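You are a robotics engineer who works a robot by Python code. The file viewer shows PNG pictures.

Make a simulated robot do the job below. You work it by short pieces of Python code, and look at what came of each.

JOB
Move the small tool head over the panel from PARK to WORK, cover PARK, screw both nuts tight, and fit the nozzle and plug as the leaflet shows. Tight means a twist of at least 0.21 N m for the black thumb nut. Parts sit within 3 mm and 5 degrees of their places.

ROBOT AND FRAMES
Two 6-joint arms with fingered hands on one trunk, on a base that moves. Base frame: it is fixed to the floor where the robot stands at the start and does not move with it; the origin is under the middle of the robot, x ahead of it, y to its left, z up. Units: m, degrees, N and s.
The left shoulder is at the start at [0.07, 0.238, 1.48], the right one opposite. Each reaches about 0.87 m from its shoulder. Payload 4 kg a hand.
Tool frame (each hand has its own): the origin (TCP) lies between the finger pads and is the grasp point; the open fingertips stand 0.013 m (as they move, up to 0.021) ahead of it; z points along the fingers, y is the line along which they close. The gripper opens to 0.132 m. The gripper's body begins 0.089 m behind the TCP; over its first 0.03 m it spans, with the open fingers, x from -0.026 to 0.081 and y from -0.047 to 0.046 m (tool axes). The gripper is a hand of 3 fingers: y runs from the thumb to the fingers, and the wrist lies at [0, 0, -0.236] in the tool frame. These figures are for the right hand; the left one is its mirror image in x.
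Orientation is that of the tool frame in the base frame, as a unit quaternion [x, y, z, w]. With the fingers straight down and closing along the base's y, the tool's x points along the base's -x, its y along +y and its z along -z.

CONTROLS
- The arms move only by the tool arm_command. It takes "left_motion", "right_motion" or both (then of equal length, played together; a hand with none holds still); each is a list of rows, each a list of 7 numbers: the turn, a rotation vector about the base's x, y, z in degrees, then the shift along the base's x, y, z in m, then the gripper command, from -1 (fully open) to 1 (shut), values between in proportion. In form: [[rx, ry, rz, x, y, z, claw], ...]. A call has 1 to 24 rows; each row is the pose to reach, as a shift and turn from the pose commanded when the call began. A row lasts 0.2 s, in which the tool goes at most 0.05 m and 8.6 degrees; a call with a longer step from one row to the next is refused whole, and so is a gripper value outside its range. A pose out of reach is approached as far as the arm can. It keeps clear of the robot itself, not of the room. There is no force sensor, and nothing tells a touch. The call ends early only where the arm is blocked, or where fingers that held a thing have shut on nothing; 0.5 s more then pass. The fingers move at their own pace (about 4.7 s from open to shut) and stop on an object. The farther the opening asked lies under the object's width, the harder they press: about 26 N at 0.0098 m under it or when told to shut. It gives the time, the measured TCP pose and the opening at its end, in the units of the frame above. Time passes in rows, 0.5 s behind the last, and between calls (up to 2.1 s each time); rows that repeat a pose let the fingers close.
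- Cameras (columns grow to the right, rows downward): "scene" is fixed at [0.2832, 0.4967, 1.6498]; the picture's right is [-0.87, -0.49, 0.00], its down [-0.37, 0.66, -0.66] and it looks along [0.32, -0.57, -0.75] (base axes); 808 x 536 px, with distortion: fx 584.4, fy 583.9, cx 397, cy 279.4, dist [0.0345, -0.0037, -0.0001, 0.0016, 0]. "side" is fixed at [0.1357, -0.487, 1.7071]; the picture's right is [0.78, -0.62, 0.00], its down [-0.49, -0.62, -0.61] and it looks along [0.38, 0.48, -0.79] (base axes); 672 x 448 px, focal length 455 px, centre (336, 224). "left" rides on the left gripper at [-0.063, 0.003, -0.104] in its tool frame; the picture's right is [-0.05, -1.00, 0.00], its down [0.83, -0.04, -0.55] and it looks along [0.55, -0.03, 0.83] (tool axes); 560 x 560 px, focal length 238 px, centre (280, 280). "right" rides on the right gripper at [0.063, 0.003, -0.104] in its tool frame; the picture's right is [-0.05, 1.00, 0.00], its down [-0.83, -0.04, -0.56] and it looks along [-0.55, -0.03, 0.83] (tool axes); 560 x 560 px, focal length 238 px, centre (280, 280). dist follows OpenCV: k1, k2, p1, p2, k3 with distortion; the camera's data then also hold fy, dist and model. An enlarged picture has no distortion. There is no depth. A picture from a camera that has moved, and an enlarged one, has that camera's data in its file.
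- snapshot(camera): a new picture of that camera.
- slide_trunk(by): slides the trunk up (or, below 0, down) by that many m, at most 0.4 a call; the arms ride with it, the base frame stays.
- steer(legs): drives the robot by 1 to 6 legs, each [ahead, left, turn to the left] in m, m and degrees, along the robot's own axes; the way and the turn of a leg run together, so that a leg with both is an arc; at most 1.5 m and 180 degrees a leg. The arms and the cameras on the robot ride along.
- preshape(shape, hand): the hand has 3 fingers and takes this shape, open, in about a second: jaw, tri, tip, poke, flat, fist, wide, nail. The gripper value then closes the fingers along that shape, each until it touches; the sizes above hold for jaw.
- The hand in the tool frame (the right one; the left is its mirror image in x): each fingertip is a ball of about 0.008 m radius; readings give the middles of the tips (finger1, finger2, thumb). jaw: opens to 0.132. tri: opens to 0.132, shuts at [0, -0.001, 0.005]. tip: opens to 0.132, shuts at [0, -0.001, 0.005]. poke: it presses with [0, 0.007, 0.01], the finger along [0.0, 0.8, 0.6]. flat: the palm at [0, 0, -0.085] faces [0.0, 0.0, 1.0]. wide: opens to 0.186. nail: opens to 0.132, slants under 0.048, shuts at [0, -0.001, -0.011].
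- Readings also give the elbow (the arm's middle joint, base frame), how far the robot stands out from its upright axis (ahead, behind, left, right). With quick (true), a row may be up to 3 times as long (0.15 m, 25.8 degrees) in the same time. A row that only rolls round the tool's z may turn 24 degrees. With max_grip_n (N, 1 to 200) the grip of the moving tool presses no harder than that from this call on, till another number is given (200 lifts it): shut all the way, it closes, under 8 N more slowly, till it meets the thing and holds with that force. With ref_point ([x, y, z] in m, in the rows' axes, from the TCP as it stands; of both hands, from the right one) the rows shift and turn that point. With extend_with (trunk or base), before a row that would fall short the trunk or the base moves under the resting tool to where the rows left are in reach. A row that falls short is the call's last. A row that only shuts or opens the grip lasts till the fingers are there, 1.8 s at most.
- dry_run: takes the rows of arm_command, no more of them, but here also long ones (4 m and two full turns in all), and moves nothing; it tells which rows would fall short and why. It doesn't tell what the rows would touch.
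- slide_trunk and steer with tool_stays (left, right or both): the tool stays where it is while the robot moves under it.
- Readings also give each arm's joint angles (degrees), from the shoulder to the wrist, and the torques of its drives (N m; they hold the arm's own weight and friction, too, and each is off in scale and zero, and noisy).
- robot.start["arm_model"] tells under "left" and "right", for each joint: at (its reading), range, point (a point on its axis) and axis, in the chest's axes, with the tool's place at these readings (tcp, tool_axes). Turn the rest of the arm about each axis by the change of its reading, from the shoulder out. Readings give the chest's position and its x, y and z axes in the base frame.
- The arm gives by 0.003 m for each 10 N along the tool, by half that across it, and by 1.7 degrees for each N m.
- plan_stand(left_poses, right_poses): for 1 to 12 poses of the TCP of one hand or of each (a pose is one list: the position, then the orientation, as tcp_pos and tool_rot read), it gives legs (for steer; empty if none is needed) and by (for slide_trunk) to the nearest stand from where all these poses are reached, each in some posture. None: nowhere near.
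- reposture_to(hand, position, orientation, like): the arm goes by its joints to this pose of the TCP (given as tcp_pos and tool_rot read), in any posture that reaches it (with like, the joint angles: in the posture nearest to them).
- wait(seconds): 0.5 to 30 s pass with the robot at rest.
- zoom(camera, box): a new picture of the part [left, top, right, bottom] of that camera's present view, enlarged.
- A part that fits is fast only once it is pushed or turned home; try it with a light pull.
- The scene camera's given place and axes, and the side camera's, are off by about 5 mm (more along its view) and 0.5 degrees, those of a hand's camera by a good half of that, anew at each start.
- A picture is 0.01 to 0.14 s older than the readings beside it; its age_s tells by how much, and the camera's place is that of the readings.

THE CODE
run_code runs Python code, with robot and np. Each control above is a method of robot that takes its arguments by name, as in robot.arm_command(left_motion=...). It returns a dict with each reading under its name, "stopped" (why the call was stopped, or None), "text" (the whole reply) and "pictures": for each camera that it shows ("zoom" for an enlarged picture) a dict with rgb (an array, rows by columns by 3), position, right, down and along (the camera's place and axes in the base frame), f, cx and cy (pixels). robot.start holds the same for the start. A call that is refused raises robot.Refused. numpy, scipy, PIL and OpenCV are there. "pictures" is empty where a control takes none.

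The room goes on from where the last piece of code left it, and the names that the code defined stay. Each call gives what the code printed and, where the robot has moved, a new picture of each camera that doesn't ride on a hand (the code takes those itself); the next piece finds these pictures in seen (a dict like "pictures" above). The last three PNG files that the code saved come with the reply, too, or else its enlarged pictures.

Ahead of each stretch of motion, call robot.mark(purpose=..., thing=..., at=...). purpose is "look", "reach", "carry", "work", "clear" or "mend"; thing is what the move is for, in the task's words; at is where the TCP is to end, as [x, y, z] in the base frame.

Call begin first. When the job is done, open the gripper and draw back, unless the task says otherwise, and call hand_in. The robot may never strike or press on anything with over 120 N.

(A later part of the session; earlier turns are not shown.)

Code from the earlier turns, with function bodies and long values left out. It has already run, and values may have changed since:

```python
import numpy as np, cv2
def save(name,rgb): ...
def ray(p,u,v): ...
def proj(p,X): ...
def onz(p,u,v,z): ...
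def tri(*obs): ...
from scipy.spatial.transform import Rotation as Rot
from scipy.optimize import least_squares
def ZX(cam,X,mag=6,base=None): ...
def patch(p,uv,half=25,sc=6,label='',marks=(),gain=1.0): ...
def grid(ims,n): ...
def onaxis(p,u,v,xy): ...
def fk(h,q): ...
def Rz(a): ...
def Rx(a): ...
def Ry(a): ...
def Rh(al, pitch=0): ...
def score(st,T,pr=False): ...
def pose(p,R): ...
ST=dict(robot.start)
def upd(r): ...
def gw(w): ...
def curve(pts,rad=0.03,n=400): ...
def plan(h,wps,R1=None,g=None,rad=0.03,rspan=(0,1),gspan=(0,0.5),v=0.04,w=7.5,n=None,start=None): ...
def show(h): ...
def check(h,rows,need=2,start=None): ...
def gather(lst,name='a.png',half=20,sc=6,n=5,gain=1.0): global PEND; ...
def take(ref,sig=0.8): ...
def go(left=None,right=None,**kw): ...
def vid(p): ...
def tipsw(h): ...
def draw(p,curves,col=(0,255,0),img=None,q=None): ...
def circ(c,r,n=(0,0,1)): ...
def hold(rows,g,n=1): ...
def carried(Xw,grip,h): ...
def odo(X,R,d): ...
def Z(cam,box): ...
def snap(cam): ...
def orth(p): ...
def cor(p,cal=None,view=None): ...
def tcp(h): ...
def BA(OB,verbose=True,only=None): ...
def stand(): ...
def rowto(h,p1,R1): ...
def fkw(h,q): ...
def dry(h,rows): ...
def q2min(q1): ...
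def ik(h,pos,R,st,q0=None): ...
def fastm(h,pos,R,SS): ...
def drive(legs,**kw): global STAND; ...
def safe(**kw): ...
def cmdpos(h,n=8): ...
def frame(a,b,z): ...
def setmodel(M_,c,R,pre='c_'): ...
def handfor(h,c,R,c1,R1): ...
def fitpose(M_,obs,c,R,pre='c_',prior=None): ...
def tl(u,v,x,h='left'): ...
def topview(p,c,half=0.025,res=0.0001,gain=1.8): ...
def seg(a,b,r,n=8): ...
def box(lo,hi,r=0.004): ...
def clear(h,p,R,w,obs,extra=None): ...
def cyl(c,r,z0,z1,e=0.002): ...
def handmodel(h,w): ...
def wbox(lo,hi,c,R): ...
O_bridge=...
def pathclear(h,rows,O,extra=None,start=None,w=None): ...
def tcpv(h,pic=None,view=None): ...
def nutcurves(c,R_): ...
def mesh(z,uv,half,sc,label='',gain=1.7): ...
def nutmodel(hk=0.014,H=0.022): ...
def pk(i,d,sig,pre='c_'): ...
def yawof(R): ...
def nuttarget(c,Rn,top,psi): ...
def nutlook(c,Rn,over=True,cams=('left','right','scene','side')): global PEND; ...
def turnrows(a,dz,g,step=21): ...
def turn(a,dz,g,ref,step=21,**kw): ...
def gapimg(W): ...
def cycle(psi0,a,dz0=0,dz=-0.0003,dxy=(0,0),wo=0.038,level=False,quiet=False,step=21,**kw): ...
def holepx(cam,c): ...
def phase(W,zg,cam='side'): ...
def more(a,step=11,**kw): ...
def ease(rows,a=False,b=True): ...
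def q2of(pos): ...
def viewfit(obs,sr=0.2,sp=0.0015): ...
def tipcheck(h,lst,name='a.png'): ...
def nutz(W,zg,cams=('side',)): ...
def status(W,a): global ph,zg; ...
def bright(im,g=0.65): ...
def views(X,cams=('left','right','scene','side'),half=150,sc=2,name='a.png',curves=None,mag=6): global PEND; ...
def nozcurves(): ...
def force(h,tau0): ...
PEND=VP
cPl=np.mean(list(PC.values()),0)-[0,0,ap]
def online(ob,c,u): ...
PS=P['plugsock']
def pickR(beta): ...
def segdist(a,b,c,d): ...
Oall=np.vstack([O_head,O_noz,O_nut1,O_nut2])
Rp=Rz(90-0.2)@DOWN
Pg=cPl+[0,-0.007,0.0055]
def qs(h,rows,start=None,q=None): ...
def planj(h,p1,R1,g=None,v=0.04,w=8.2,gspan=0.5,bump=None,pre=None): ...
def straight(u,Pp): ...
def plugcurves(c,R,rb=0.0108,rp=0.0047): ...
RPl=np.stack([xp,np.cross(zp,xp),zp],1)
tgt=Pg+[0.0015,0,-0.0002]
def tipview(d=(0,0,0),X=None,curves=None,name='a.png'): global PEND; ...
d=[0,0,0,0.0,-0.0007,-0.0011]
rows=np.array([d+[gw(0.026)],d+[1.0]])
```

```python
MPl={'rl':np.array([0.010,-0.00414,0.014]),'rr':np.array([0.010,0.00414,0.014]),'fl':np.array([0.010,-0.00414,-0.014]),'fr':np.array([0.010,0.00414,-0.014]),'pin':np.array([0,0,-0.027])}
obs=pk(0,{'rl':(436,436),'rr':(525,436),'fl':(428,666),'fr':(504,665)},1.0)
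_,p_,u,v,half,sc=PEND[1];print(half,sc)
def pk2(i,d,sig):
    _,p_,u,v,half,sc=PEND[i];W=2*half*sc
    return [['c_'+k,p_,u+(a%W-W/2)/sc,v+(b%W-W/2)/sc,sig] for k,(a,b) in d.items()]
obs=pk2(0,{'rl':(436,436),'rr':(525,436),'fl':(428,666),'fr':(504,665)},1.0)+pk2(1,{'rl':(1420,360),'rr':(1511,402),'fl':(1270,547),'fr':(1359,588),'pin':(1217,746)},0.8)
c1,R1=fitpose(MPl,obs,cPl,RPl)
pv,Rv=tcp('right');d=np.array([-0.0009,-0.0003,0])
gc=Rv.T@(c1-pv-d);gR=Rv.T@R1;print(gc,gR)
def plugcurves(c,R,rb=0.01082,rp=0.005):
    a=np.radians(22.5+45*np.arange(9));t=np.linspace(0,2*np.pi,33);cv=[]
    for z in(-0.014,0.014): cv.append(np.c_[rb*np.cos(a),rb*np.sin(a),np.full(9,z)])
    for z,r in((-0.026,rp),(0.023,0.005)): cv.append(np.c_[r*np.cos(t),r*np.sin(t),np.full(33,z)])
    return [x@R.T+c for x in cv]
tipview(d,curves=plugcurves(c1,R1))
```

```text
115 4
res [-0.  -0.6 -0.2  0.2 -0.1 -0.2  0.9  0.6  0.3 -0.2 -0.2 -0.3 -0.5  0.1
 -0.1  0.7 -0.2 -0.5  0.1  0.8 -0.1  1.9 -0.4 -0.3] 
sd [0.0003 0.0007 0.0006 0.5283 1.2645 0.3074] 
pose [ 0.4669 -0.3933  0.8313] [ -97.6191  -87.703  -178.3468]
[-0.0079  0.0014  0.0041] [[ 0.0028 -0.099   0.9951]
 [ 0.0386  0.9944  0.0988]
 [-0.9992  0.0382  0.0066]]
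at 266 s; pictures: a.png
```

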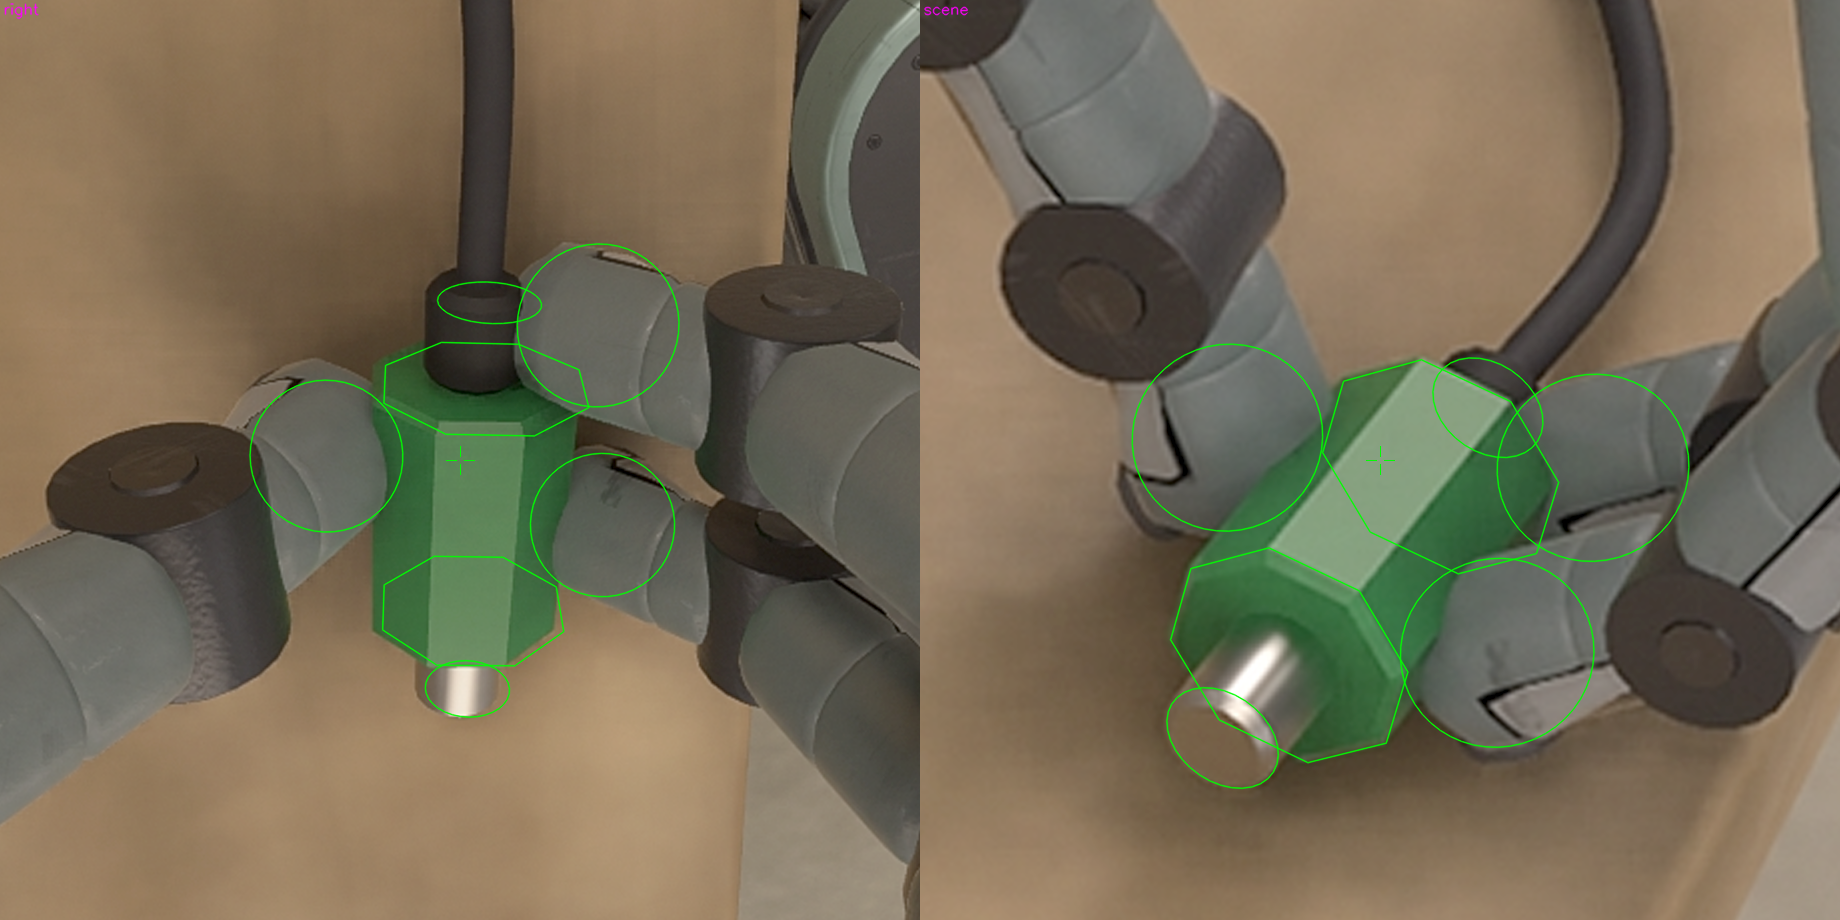

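```python
gc=np.array([-0.0079,0.0004,0.0041])
RS=Rz(46.5+180);cS=PS+[0,0,0.015]
Ri=RS@gR.T;Pi=cS-Ri@gc;print(Pi,Ri.round(3),ik('right',Pi,Ri,stand())[:2])
PLX=np.array([list(gc+gR@np.array([0,0,z]))+[r] for z,r in((-0.022,0.005),(-0.006,0.011),(0.006,0.011))])
def jorient(h,p1,R1,u):
    p0,R0_=tcp(h);st=stand();q0=ik(h,p0,R0_,st,ST[h+'_joint angles'])[1];q1=ik(h,p1,R1,st)[1];B=Rz(st[2])
    return Rot.from_matrix([B@fk(h,q0+(q1-q0)*s)[1]@R0_.T for s in u])
Phov=Pi+[0,0,0.012+0.009];p0,R0_=tcp('right')
Pp=curve([p0,p0+[0,0,0.10],np.array([0.55,-0.345,1.115]),Phov+[0,0,0.022],Phov],0.08);u=np.linspace(0,1,len(Pp))
fr=np.clip((u-0.02)/0.9,0,1);RR=jorient('right',Phov,Ri,fr)
da=np.degrees((RR[1:]*RR[:-1].inv()).magnitude());ds=np.linalg.norm(np.diff(Pp,axis=0),axis=1);print(da.sum(),ds.sum())
sl=np.r_[0,np.cumsum(ds)];vv=np.minimum(0.04,np.minimum(0.003+0.8*sl[1:],0.004+0.8*(sl[-1]-sl[1:])))
cc=np.r_[0,np.cumsum(np.maximum(ds/vv,da/8.3))];n=int(np.ceil(cc[-1]));t=np.arange(1,n+1)/n*cc[-1]
A=np.column_stack([np.degrees(RR.as_rotvec()),Pp-p0,np.ones(len(u))])
rows=np.stack([np.interp(t,cc,A[:,i]) for i in range(7)],1);print(np.c_[rows[:,:3],rows[:,3:6]+p0].round(3))
qs('right',rows);pathclear('right',rows,np.vstack([Oall,O_bridge]),PLX,w=0.017)
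```

```text
[ 0.6487 -0.2343  1.0841] [[-0.074  0.695  0.716]
 [ 0.066 -0.712  0.699]
 [ 0.995  0.099  0.007]] (np.float64(28.77752842740233), array([ -8.0385,  19.8038,   0.    ,  85.4093, 135.2225, -27.9435,
       -33.408 ]))
222.48001896652153 0.45155257422041983
[[   0.       0.       0.       0.469   -0.401    0.841]
 [   2.108   -0.273   -2.786    0.469   -0.401    0.852]
 [   6.932   -0.579   -9.229    0.469   -0.401    0.868]
 [  11.715   -0.445  -15.718    0.469   -0.401    0.884]
 [  16.436    0.12   -22.228    0.47    -0.4      0.9  ]
 [  21.081    1.108  -28.745    0.472   -0.399    0.916]
 [  25.634    2.511  -35.251    0.475   -0.397    0.931]
 [  30.082    4.322  -41.734    0.478   -0.394    0.946]
 [  34.409    6.536  -48.178    0.483   -0.391    0.96 ]
 [  38.602    9.149  -54.57     0.488   -0.388    0.974]
 [  42.647   12.157  -60.897    0.493   -0.384    0.988]
 [  46.528   15.559  -67.144    0.499   -0.38     1.001]
 [  50.23    19.352  -73.297    0.505   -0.376    1.014]
 [  53.737   23.536  -79.342    0.51    -0.372    1.027]
 [  57.032   28.113  -85.263    0.516   -0.368    1.04 ]
 [  60.097   33.083  -91.044    0.522   -0.364    1.053]
 [  62.911   38.448  -96.668    0.528   -0.359    1.065]
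 [  65.454   44.212 -102.114    0.535   -0.354    1.076]
 [  67.702   50.378 -107.361    0.543   -0.347    1.086]
 [  69.629   56.95  -112.386    0.551   -0.34     1.095]
 [  71.208   63.933 -117.162    0.559   -0.332    1.103]
 [  72.406   71.33  -121.659    0.568   -0.323    1.11 ]
 [  73.19    79.146 -125.844    0.577   -0.314    1.115]
 [  73.521   87.385 -129.678    0.586   -0.304    1.118]
 [  73.357   96.047 -133.117    0.596   -0.294    1.12 ]
 [ -67.435  -97.587  126.341    0.605   -0.283    1.122]
 [ -61.39   -98.642  119.261    0.614   -0.273    1.123]
 [ -55.392  -99.435  112.18     0.623   -0.263    1.123]
 [ -49.445  -99.969  105.103    0.632   -0.253    1.123]
 [ -48.498 -100.031  103.971    0.646   -0.237    1.12 ]
 [ -48.498 -100.031  103.971    0.649   -0.234    1.11 ]
 [ -48.498 -100.031  103.971    0.649   -0.234    1.105]]
12 [ -10.   20.    0.   86.   20.  -77. -160.] [ 0.469 -0.401  1.077]
15 [ -11.   22.    0.   89.   24.  -77. -157.] [ 0.468 -0.409  1.088]
22 [ -14.   26.    0.   92.   32.  -75. -150.] [ 0.464 -0.429  1.103]
29 [ -16.   31.    0.   95.   40.  -72. -143.] [ 0.461 -0.448  1.116]
35 [ -19.   35.    0.   97.   49.  -68. -137.] [ 0.457 -0.465  1.127]
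41 [ -21.   40.    0.   98.   56.  -63. -131.] [ 0.455 -0.481  1.137]
42 [ -24.   44.    0.   99.   64.  -58. -126.] [ 0.453 -0.495  1.145]
40 [ -26.   48.    0.  100.   72.  -54. -121.] [ 0.452 -0.508  1.151]
38 [ -28.   51.    0.  100.   80.  -49. -118.] [ 0.451 -0.519  1.156]
36 [ -30.   54.    0.  100.   88.  -45. -115.] [ 0.45  -0.529  1.16 ]
35 [ -31.   57.    0.  100.   97.  -41. -114.] [ 0.449 -0.536  1.163]
34 [ -32.   58.    0.  100.  105.  -38. -113.] [ 0.449 -0.543  1.165]
33 [ -33.   60.    0.  100.  114.  -36. -112.] [ 0.448 -0.548  1.167]
32 [ -34.   61.    0.  100.  123.  -34. -112.] [ 0.447 -0.552  1.168]
31 [ -35.   62.    0.  100.  131.  -33. -112.] [ 0.446 -0.554  1.168]
25 [ -36.   63.    0.  100.  139.  -32. -111.] [ 0.445 -0.555  1.169]
18 [ -36.   63.    0.  101.  146.  -31. -109.] [ 0.444 -0.554  1.169]
13 [ -35.   62.    0.  101.  151.  -31. -107.] [ 0.444 -0.551  1.168]
10 [ -34.   60.    0.  101.  154.  -30. -102.] [ 0.444 -0.546  1.167]
9 [-33.  58.   0. 101. 155. -30. -97.] [ 0.445 -0.539  1.165]
9 [-31.  56.   0. 101. 155. -29. -90.] [ 0.446 -0.531  1.162]
10 [-29.  52.   0. 101. 154. -29. -83.] [ 0.448 -0.52   1.159]
12 [-27.  49.   0. 101. 152. -28. -75.] [ 0.45  -0.508  1.154]
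15 [-24.  45.   0. 100. 149. -27. -67.] [ 0.452 -0.495  1.149]
18 [-22.  41.   0. 100. 146. -27. -59.] [ 0.454 -0.481  1.143]
20 [-20.  37.   0.  99. 144. -26. -51.] [ 0.456 -0.466  1.137]
23 [-18.  33.   0.  98. 141. -25. -44.] [ 0.459 -0.451  1.132]
25 [-16.  30.   0.  97. 139. -24. -36.] [ 0.461 -0.435  1.127]
27 [-14.  26.   0.  96. 137. -23. -29.] [ 0.464 -0.419  1.122]
32 [-10.  23.   0.  94. 130. -23. -24.] [ 0.477 -0.402  1.119]
31 [ -9.  22.   0.  91. 131. -25. -27.] [ 0.48  -0.399  1.109]
30 [ -9.  21.   0.  90. 132. -25. -28.] [ 0.48  -0.399  1.104]
clear mm [105, 106, 106, 109, 113, 117, 121, 115, 109, 106, 104, 104, 105, 108, 112, 116, 121, 121, 118, 110, 101, 92, 82, 72, 62, 50, 39, 31, 27, 24, 15, 10]
at 266 s; pictures: none, as the robot has not moved
```

```python
st=stand();print(st)
print([ (j['range']) for j in robot.start['arm_model']['right']['joints']] if 'joints' in robot.start['arm_model']['right'] else robot.start['arm_model']['right'])
for s_ in [st,(st[0],st[1],st[2]+10,st[3]),(st[0],st[1]+0.08,st[2],st[3]),(st[0],st[1],st[2],st[3]-0.06)]:
  for al in (-8,-3,1.5,5,10):
    RS=Rz(al+180);Ri=RS@gR.T;Pi=cS-Ri@gc
    r=ik('right',Pi,Ri,s_,[0,0,0,85,-140,-28,-130]);r2=ik('right',Pi+[0,0,0.035],Ri,s_,r[1])
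    print(np.round(s_,2),al,round(r[0]),np.round(r[1]),round(r2[0]),np.round(r2[1]))
```

```text
(np.float64(0.016318418025906535), np.float64(-0.18626485909273235), np.float64(20.79633705715911), 1.4789)
{'at': [-12.21, 80.9, 0.0, 112.96, 76.87, -82.25, -67.13], 'range': [[-66.0, 170.0], [-23.0, 147.0], [0.0, 0.0], [2.0, 144.0], [-164.0, 164.0], [-115.0, 115.0], [-172.0, 172.0]], 'point': [[0.0676, -0.1663, 0.0007], [0.0676, -0.2361, 0.0008], [0.0644, -0.3311, -0.014], [0.0862, -0.5527, -0.0547], [0.1889, -0.541, -0.0749], [0.3848, -0.4584, -0.1035], [0.3849, -0.4585, -0.1585]], 'axis': [[0.0, -1.0, 0.001], [-0.9777, 0.0002, 0.2098], [0.0, 0.0, 0.0], [0.2072, -0.1572, 0.9656], [0.9132, 0.3851, -0.1333], [0.3888, -0.9213, 0.0018], [0.0022, -0.0011, -1.0]], 'slides': [False, False, False, False, False, False, False], 'tcp': [0.3853, -0.4587, -0.3398], 'tool_axes': [[-1.0, -0.0002, -0.0022], [-0.0002, 1.0, -0.0011], [0.0022, -0.0011, -1.0]]}
[ 0.02 -0.19 20.8   1.48] -8 -5 [  -6.  -14.    0.   85. -121.  -34. -166.] -7 [  -7.  -16.    0.   93. -114.  -31. -176.]
[ 0.02 -0.19 20.8   1.48] -3 -3 [  -7.  -12.    0.   88. -121.  -28. -164.] -4 [  -9.  -13.    0.   95. -112.  -25. -176.]
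[ 0.02 -0.19 20.8   1.48] 1.5 0 [  -9.   -9.    0.   90. -122.  -24. -161.] -4 [ -10.  -11.    0.   97. -110.  -20. -176.]
[ 0.02 -0.19 20.8   1.48] 5 2 [ -10.   -7.    0.   91. -124.  -20. -157.] -3 [ -11.   -8.    0.   98. -108.  -17. -175.]
[ 0.02 -0.19 20.8   1.48] 10 5 [ -11.   -4.    0.   92. -129.  -16. -150.] -1 [ -12.   -4.    0.  100. -107.  -13. -173.]
[ 0.02 -0.19 30.8   1.48] -8 0 [ -11.   -5.    0.   92. -106.  -42. -172.] -7 [-12.  -6.   0. 100. -99. -40. 179.]
[ 0.02 -0.19 30.8   1.48] -3 2 [ -14.   -2.    0.   94. -105.  -37. -170.] -8 [-15.  -3.   0. 102. -97. -36. 180.]
[ 0.02 -0.19 30.8   1.48] 1.5 4 [ -15.    0.    0.   96. -105.  -33. -168.] -7 [ -17.    0.    0.  104.  -95.  -32. -179.]
[ 0.02 -0.19 30.8   1.48] 5 6 [ -17.    3.    0.   97. -105.  -30. -166.] -6 [ -18.    3.    0.  104.  -94.  -29. -178.]
[ 0.02 -0.19 30.8   1.48] 10 11 [ -18.    6.    0.   98. -106.  -26. -161.] -3 [ -20.    7.    0.  105.  -93.  -25. -175.]
[ 0.02 -0.11 20.8   1.48] -8 3 [ -11.   -3.    0.   92. -108.  -32. -169.] -8 [-12.  -3.   0. 100. -98. -31. 180.]
[ 0.02 -0.11 20.8   1.48] -3 6 [ -13.    0.    0.   94. -108.  -27. -166.] -7 [ -14.    0.    0.  101.  -96.  -26. -179.]
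[ 0.02 -0.11 20.8   1.48] 1.5 10 [ -14.    3.    0.   95. -109.  -24. -162.] -5 [ -15.    4.    0.  102.  -94.  -22. -177.]
[ 0.02 -0.11 20.8   1.48] 5 15 [ -15.    6.    0.   95. -111.  -21. -157.] -3 [ -16.    7.    0.  103.  -94.  -20. -175.]
[ 0.02 -0.11 20.8   1.48] 10 18 [ -16.    9.    0.   96. -117.  -17. -148.] 3 [ -17.   11.    0.  103.  -96.  -16. -169.]
[ 0.02 -0.19 20.8   1.42] -8 -8 [  -8.  -17.    0.   98. -108.  -29.  176.] -11 [  -8.  -20.    0.  104. -100.  -27.  163.]
[ 0.02 -0.19 20.8   1.42] -3 -6 [  -9.  -15.    0.  100. -104.  -23.  174.] -8 [-10. -17.   0. 106. -92. -22. 158.]
[ 0.02 -0.19 20.8   1.42] 1.5 -3 [-11. -12.   0. 102. -99. -19. 172.] -4 [-11. -13.   0. 108. -82. -19. 153.]
[ 0.02 -0.19 20.8   1.42] 5 0 [-12.  -9.   0. 103. -94. -16. 170.] -1 [-12. -10.   0. 110. -74. -16. 147.]
[ 0.02 -0.19 20.8   1.42] 10 4 [-13.  -5.   0. 104. -87. -12. 166.] 3 [-13.  -6.   0. 111. -60. -14. 138.]
at 266 s; pictures: none, as the robot has not moved
```

```python
for nm,s_ in [('now',st),('up',(st[0],st[1],st[2],st[3]+0.013)),('back',(st[0]-0.06,st[1]+0.02,st[2],st[3])),('backleft',(st[0]-0.06,st[1]+0.07,st[2],st[3]))]:
  for al in (1.5,8,10,12,14,16,18):
    RS=Rz(al+180);Ri=RS@gR.T;Pi=cS-Ri@gc;o=[]
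    for dz in (-0.004,0.021,0.035):
        r=ik('right',Pi+[0,0,dz],Ri,s_,[0,0,0,85,-140,-28,-130]);o+=[round(r[0]),np.round(r[1])[[1,4,5,6]]]
    print(nm,al,*o)
```

```text
now 1.5 0 [  -9. -123.  -24. -159.] -1 [ -10. -115.  -22. -169.] -4 [ -11. -110.  -20. -176.]
now 8 4 [  -5. -128.  -18. -152.] 3 [  -6. -116.  -15. -165.] -2 [  -6. -107.  -14. -174.]
now 10 5 [  -4. -130.  -16. -148.] 5 [  -4. -117.  -14. -162.] -1 [  -4. -107.  -13. -173.]
now 12 7 [  -2. -134.  -15. -143.] 6 [  -3. -119.  -12. -159.] 1 [  -3. -107.  -11. -171.]
now 14 8 [  -1. -138.  -13. -138.] 8 [  -1. -122.  -10. -155.] 4 [  -1. -108.   -9. -168.]
now 16 9 [   0. -144.  -12. -131.] 9 [   0. -126.   -9. -149.] 8 [   0. -111.   -8. -164.]
now 18 11 [   2. -151.  -11. -123.] 11 [   2. -133.   -7. -140.] 11 [   2. -116.   -6. -158.]
up 1.5 0 [  -9. -127.  -25. -155.] -1 [ -10. -120.  -23. -164.] -1 [ -10. -115.  -21. -170.]
up 8 4 [  -5. -133.  -19. -146.] 4 [  -5. -123.  -17. -157.] 3 [  -6. -115.  -15. -165.]
up 10 5 [  -4. -136.  -18. -142.] 5 [  -4. -124.  -15. -154.] 5 [  -4. -116.  -13. -163.]
up 12 7 [  -2. -140.  -16. -137.] 6 [  -3. -127.  -13. -150.] 6 [  -3. -118.  -12. -160.]
up 14 8 [  -1. -144.  -15. -132.] 8 [  -1. -131.  -12. -145.] 8 [  -1. -121.  -10. -156.]
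up 16 9 [   0. -149.  -14. -125.] 9 [   0. -137.  -10. -138.] 9 [   0. -125.   -9. -150.]
up 18 8 [   2. -156.  -13. -117.] 11 [   2. -144.   -9. -129.] 11 [   2. -132.   -7. -141.]
back 1.5 7 [  -2. -115.  -24. -161.] 0 [  -3. -105.  -22. -172.] -7 [  -3.  -99.  -22. -179.]
back 8 10 [   1. -121.  -18. -152.] 5 [   1. -106.  -16. -167.] -5 [   2.  -97.  -15. -177.]
back 10 12 [   3. -124.  -16. -148.] 7 [   3. -108.  -14. -165.] -3 [   3.  -97.  -13. -175.]
back 12 13 [   4. -128.  -14. -143.] 11 [   4. -110.  -12. -161.] -1 [   4.  -98.  -11. -173.]
back 14 14 [   5. -134.  -13. -136.] 14 [   5. -114.  -10. -155.] 2 [   6. -100.  -10. -170.]
back 16 15 [   6. -141.  -12. -128.] 16 [   7. -121.   -9. -148.] 7 [   7. -104.   -8. -165.]
back 18 14 [   7. -150.  -11. -117.] 17 [   8. -131.   -7. -137.] 16 [   8. -111.   -6. -156.]
backleft 1.5 12 [   4. -109.  -23. -160.] 0 [   5.  -98.  -22. -172.] -7 [   5.  -91.  -22. -179.]
backleft 8 17 [   8. -116.  -17. -150.] 7 [   9. -101.  -16. -165.] -2 [  10.  -92.  -16. -174.]
backleft 10 19 [  10. -120.  -16. -145.] 11 [  11. -103.  -14. -161.] 1 [  11.  -93.  -14. -171.]
backleft 12 20 [  11. -125.  -15. -138.] 16 [  12. -107.  -13. -156.] 4 [  13.  -95.  -12. -168.]
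backleft 14 21 [  12. -132.  -13. -131.] 22 [  13. -112.  -11. -150.] 10 [  14.  -99.  -11. -162.]
backleft 16 22 [  13. -139.  -13. -122.] 24 [  15. -120.  -10. -141.] 17 [  15. -105.   -9. -155.]
backleft 18 16 [  15. -148.  -12. -112.] 25 [  16. -130.   -9. -129.] 26 [  17. -114.   -8. -145.]
at 266 s; pictures: none, as the robot has not moved
```

```python
AL=13.5;RS=Rz(AL+180);Ri=RS@gR.T;Pi=cS-Ri@gc;Phov=Pi+[0,0,0.021]
p0,R0_=tcp('right');B=Rz(st[2]);cB=np.array([st[0],st[1],st[3]])
qa=ik('right',p0+[0,0,0.012],R0_,st,ST['right_joint angles'])[1];qb=ik('right',Phov,Ri,st,[0,0,0,85,-140,-28,-130])[1];print(qa,qb)
Oo=np.vstack([Oall,O_bridge]);J=[0,1,3,4,5,6]
def bez(x,u):
    c1=qa+(qb-qa)/3;c2=qa+2*(qb-qa)/3;c1[J]+=x[:6];c2[J]+=x[6:];u=u[:,None]
    return (1-u)**3*qa+3*u*(1-u)**2*c1+3*u*u*(1-u)*c2+u**3*qb
def poses(Q):
    F=[fk('right',q) for q in Q];return np.array([B@f[0]+cB for f in F]),np.array([B@f[1] for f in F])
uu=np.linspace(0,1,26)
def cost(x):
    Q=bez(x,uu);Pp,RR=poses(Q)
    cl=np.array([clear('right',p,R,0.017,Oo,PLX) for p,R in zip(Pp,RR)]);need=np.minimum(0.045,0.009+0.3*np.linalg.norm(Pp-Phov,axis=1))
    r=Rot.from_matrix(RR);da=(r[1:]*r[:-1].inv()).magnitude()
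    return np.r_[np.diff(Pp,axis=0).ravel()*10,da*1.5,np.radians(np.diff(Q,axis=0)).ravel()*0.5,np.maximum(0,need-cl)*100,np.maximum(0,-165-Q[:,6])*0.2,np.maximum(0,-2-Q[:,1])*0.2,np.maximum(0,p0[2]+0.012+np.minimum(0.06,1.0*np.linalg.norm((Pp-p0)[:,:2],axis=1))-Pp[:,2])*50]
s=least_squares(cost,np.zeros(12),diff_step=1e-3,x_scale=10,max_nfev=40);print(s.x.round(1),s.cost)
u=np.linspace(0,1,200);Q=bez(s.x,u);Pp,RR=poses(Q);RR=Rot.from_matrix(RR@R0_.T)
da=np.degrees((RR[1:]*RR[:-1].inv()).magnitude());ds=np.linalg.norm(np.diff(Pp,axis=0),axis=1);print(da.sum(),ds.sum())
sl=np.r_[0,np.cumsum(ds)];vv=np.minimum(0.034,np.minimum(0.010+0.5*sl[1:],0.005+0.5*(sl[-1]-sl[1:])))
cc=np.r_[0,np.cumsum(np.maximum(ds/vv,da/8.2))];n=int(np.ceil(cc[-1]));t=np.arange(1,n+1)/n*cc[-1]
A=np.column_stack([np.degrees(RR.as_rotvec()),Pp-p0,np.ones(len(u))])
rows=np.vstack([[0,0,0,0,0,0.004,1],[0,0,0,0,0,0.012,1],np.stack([np.interp(t,cc,A[:,i]) for i in range(7)],1)])
for r in rows:
    R=Rot.from_rotvec(np.radians(r[:3])).as_matrix()@R0_;print((r[3:6]+p0).round(3),'boot',R[:,0].round(2),'z',R[:,2].round(2))
qs('right',rows);pathclear('right',rows,Oo,PLX,w=0.017);print(len(rows)<=24 and safe(right=rows))
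```

```text
[ -10.101    20.0336    0.       87.6362   20.1488  -77.7332 -159.7282] [ -12.2027   -1.5528    0.       97.23   -120.7301  -10.6574 -156.0408]
[-21.2  -3.6  28.3   3.1   4.   -2.2 -15.2 -10.6  23.9  17.7   6.1 -16. ] 0.6411184550733291
139.09307677114904 0.39936625709850726
[ 0.469 -0.401  0.84 ] boot [-0.01 -1.    0.  ] z [ 0. -0. -1.]
[ 0.469 -0.401  0.848] boot [-0.01 -1.    0.  ] z [ 0. -0. -1.]
[ 0.476 -0.399  0.854] boot [ 0.05 -1.    0.05] z [ 0.12 -0.04 -0.99]
[ 0.485 -0.395  0.866] boot [ 0.09 -0.99  0.1 ] z [ 0.24 -0.07 -0.97]
[ 0.496 -0.39   0.883] boot [ 0.13 -0.98  0.15] z [ 0.36 -0.1  -0.93]
[ 0.508 -0.385  0.903] boot [ 0.15 -0.97  0.21] z [ 0.48 -0.11 -0.87]
[ 0.521 -0.38   0.926] boot [ 0.17 -0.95  0.28] z [ 0.58 -0.13 -0.8 ]
[ 0.534 -0.375  0.951] boot [ 0.18 -0.92  0.35] z [ 0.68 -0.14 -0.72]
[ 0.547 -0.37   0.977] boot [ 0.19 -0.88  0.43] z [ 0.76 -0.15 -0.63]
[ 0.56  -0.364  1.003] boot [ 0.18 -0.84  0.51] z [ 0.83 -0.15 -0.54]
[ 0.571 -0.357  1.028] boot [ 0.17 -0.78  0.6 ] z [ 0.88 -0.15 -0.44]
[ 0.582 -0.348  1.051] boot [ 0.15 -0.71  0.68] z [ 0.93 -0.14 -0.35]
[ 0.592 -0.337  1.071] boot [ 0.13 -0.64  0.76] z [ 0.96 -0.12 -0.26]
[ 0.601 -0.324  1.088] boot [ 0.11 -0.55  0.83] z [ 0.98 -0.09 -0.18]
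[ 0.61  -0.308  1.101] boot [ 0.08 -0.44  0.89] z [ 0.99 -0.05 -0.12]
[ 0.619 -0.292  1.109] boot [ 0.06 -0.34  0.94] z [ 1.   -0.   -0.06]
[ 0.627 -0.274  1.114] boot [ 0.03 -0.22  0.97] z [ 1.    0.05 -0.02]
[ 0.635 -0.257  1.113] boot [ 0.01 -0.1   0.99] z [0.99 0.11 0.  ]
[ 0.642 -0.244  1.111] boot [-0.01 -0.    1.  ] z [0.99 0.15 0.01]
[ 0.646 -0.236  1.107] boot [-0.02  0.06  1.  ] z [0.98 0.18 0.01]
[ 0.648 -0.232  1.105] boot [-0.03  0.1   1.  ] z [0.98 0.2  0.01]
12 [ -10.   19.    0.   86.   20.  -76. -160.] [ 0.469 -0.401  1.076]
12 [ -10.   20.    0.   88.   20.  -78. -160.] [ 0.469 -0.401  1.084]
12 [ -13.   18.    0.   92.   13.  -73. -160.] [ 0.447 -0.388  1.089]
12 [ -16.   16.    0.   97.    6.  -69. -160.] [ 0.427 -0.377  1.095]
11 [ -19.   14.    0.  101.   -1.  -65. -161.] [ 0.41  -0.367  1.102]
10 [ -21.   13.    0.  104.   -8.  -60. -162.] [ 0.396 -0.358  1.109]
10 [ -23.   11.    0.  107.  -15.  -56. -162.] [ 0.384 -0.35   1.115]
9 [ -24.    9.    0.  109.  -23.  -52. -163.] [ 0.375 -0.342  1.121]
8 [ -25.    7.    0.  111.  -30.  -47. -164.] [ 0.368 -0.335  1.127]
8 [ -25.    5.    0.  112.  -38.  -43. -164.] [ 0.364 -0.328  1.13 ]
7 [ -25.    3.    0.  112.  -46.  -39. -165.] [ 0.362 -0.322  1.133]
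7 [ -24.    2.    0.  112.  -54.  -35. -165.] [ 0.363 -0.315  1.134]
7 [ -23.    1.    0.  111.  -62.  -31. -165.] [ 0.366 -0.309  1.133]
7 [ -22.   -1.    0.  110.  -71.  -27. -165.] [ 0.37  -0.303  1.131]
8 [ -21.   -1.    0.  109.  -79.  -24. -164.] [ 0.376 -0.297  1.128]
7 [ -19.   -2.    0.  107.  -88.  -20. -163.] [ 0.383 -0.291  1.124]
7 [ -17.   -2.    0.  104.  -97.  -17. -161.] [ 0.391 -0.286  1.119]
7 [ -15.   -2.    0.  102. -106.  -15. -160.] [ 0.4   -0.282  1.113]
7 [ -14.   -2.    0.  100. -113.  -13. -158.] [ 0.408 -0.28   1.108]
7 [ -13.   -2.    0.   98. -118.  -11. -157.] [ 0.413 -0.279  1.105]
7 [ -12.   -2.    0.   97. -121.  -11. -156.] [ 0.416 -0.278  1.104]
clear mm [105, 105, 103, 97, 89, 86, 77, 62, 58, 60, 68, 71, 73, 59, 45, 33, 24, 18, 15, 12, 10]
right 21 margins [12, 12, 12, 12, 11, 10, 10, 9, 8, 8, 7, 7, 7, 7, 8, 7, 7, 7, 7, 7, 7] [ -12.   -2.    0.   97. -121.  -11. -156.]
True
at 266 s; pictures: scene, side
```

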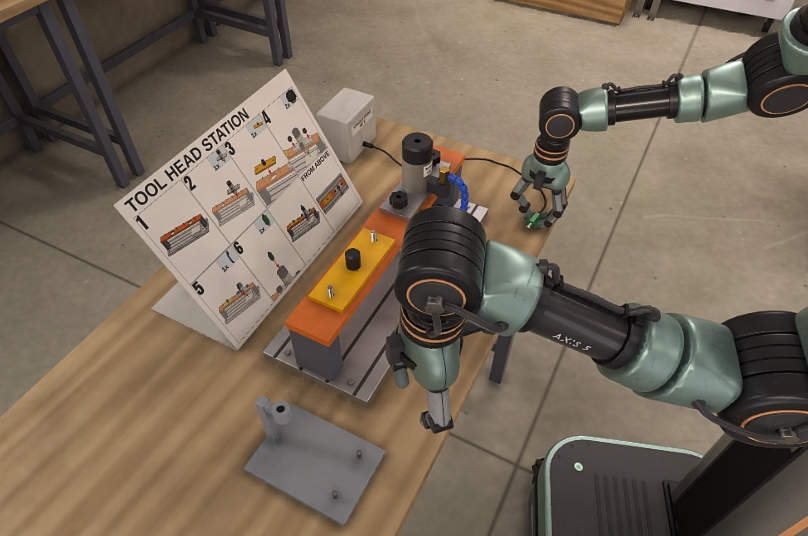

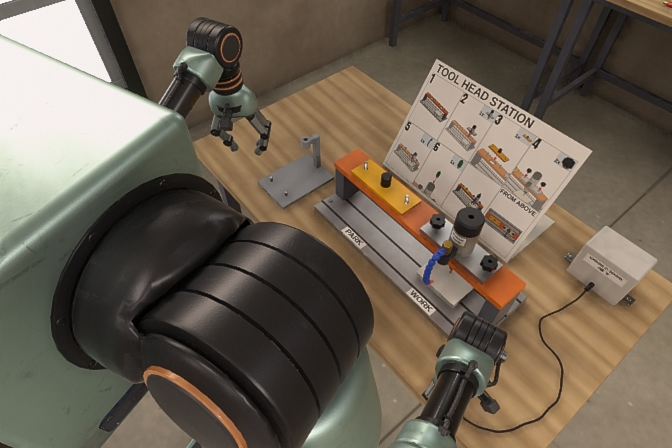

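```python
robot.mark(purpose='carry',thing='plug',at=Pi.tolist())
go(right=rows)
pv,Rv=tcp('right');print(stand(),pv-Phov,np.degrees(Rot.from_matrix(Rv@Ri.T).as_rotvec()))
tipview((0,0,0),X=PS+[0,0,0.025],curves=plugcurves(pv+Rv@gc,Rv@gR)+[circ(PS,0.006,np.array([0,0,1.])),circ(PS,0.022,np.array([0,0,1.]))])
```

```text
right [ 0.6495 -0.2322  1.1023] z [0.981  0.1938 0.0005] y [ 0.1929 -0.9766  0.0952] w 0.0168 q [-12.3, -1.8, 0.0, 97.5, -119.4, -10.6, -157.6] tau [2.87, 1.47, 0.16, 8.15, -0.12, -0.85, 0.22] tips [[0.012, 0.014, 0.004], [-0.012, 0.0147, 0.005], [-0.0006, -0.0138, 0.0031]]
(np.float64(0.016418418025906534), np.float64(-0.18576485909273235), np.float64(20.79633705715911), 1.4789) [ 0.0013 -0.0003 -0.0028] [ 0.138   0.3813 -0.135 ]
at 271 s; pictures: scene, side, a.png
```

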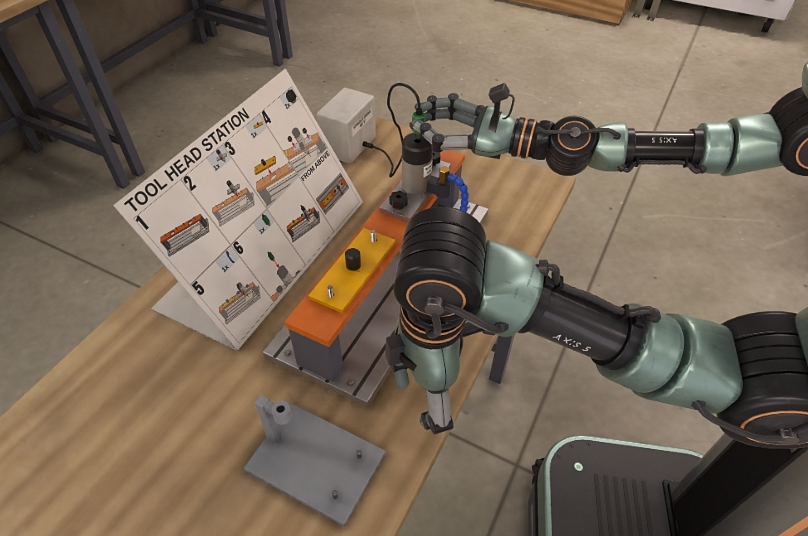

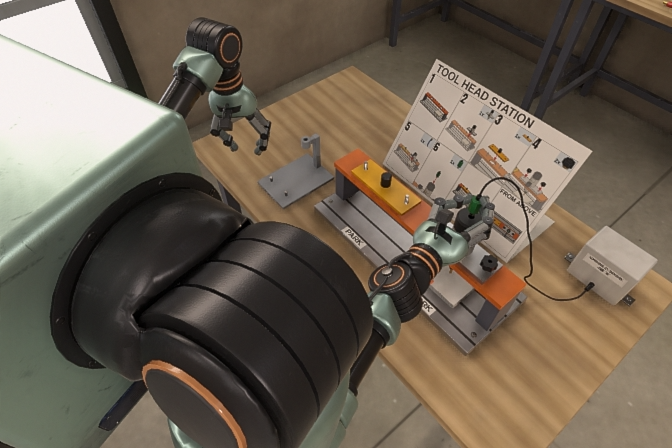

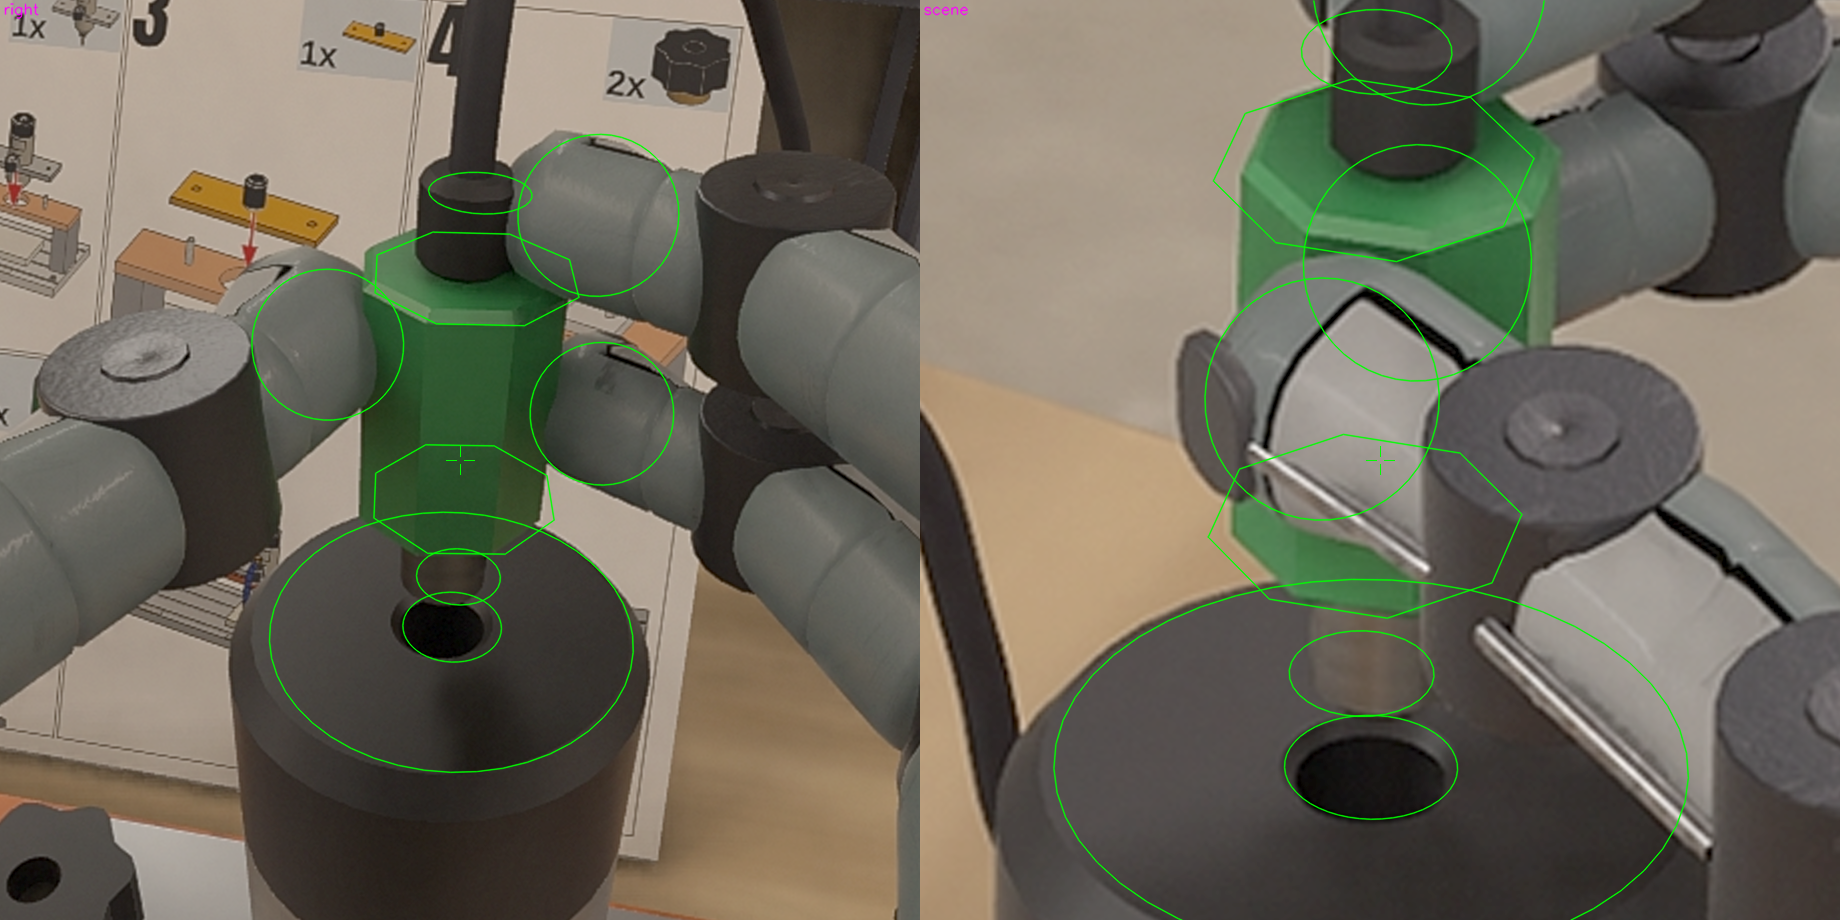

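```python
def V(k,z,r=0.01082): a=np.radians(22.5+45*k);return np.array([r*np.cos(a),r*np.sin(a),z])
for k in range(8): MPl[f't{k}']=V(k,0.014);MPl[f'b{k}']=V(k,-0.014)
MPl['boot']=np.array([0,0,0.025]);MPl['p26']=np.array([0,0,-0.026])
cg,Rg=pv+Rv@gc,Rv@gR
_,p_,u,v,half,sc=PEND[1]
for k in range(8): print(k,((proj(cor(p_),cg+Rg@MPl[f't{k}'])[0]-[u,v])*sc+[1380,460]).round(),((proj(cor(p_),cg+Rg@MPl[f'b{k}'])[0]-[u,v])*sc+[1380,460]).round())
PEND=[];ims=[]
for cam,X,mag,half,sc in (('right',PS+[0,0,0.024],4,250,2),('scene',PS+[0,0,0.028],6,125,4),('side',PS+[0,0,0.028],6,125,4),('right',PS+[0,0,0.005],6,125,4)):
    z=ZX(cam,X,mag);ims.append(mesh(z,proj(cor(z),X)[0],half,sc,cam,gain=2.0))
save('a.png',grid(ims[:2],2));save('b.png',grid(ims[2:],2))
```

```text
0 [1534.  158.] [1521.  514.]
1 [1470.   97.] [1460.  453.]
2 [1351.   79.] [1343.  434.]
3 [1245.  113.] [1239.  469.]
4 [1213.  181.] [1208.  537.]
5 [1275.  242.] [1269.  599.]
6 [1396.  261.] [1387.  618.]
7 [1503.  226.] [1492.  582.]
at 271 s; pictures: a.png, b.png
```

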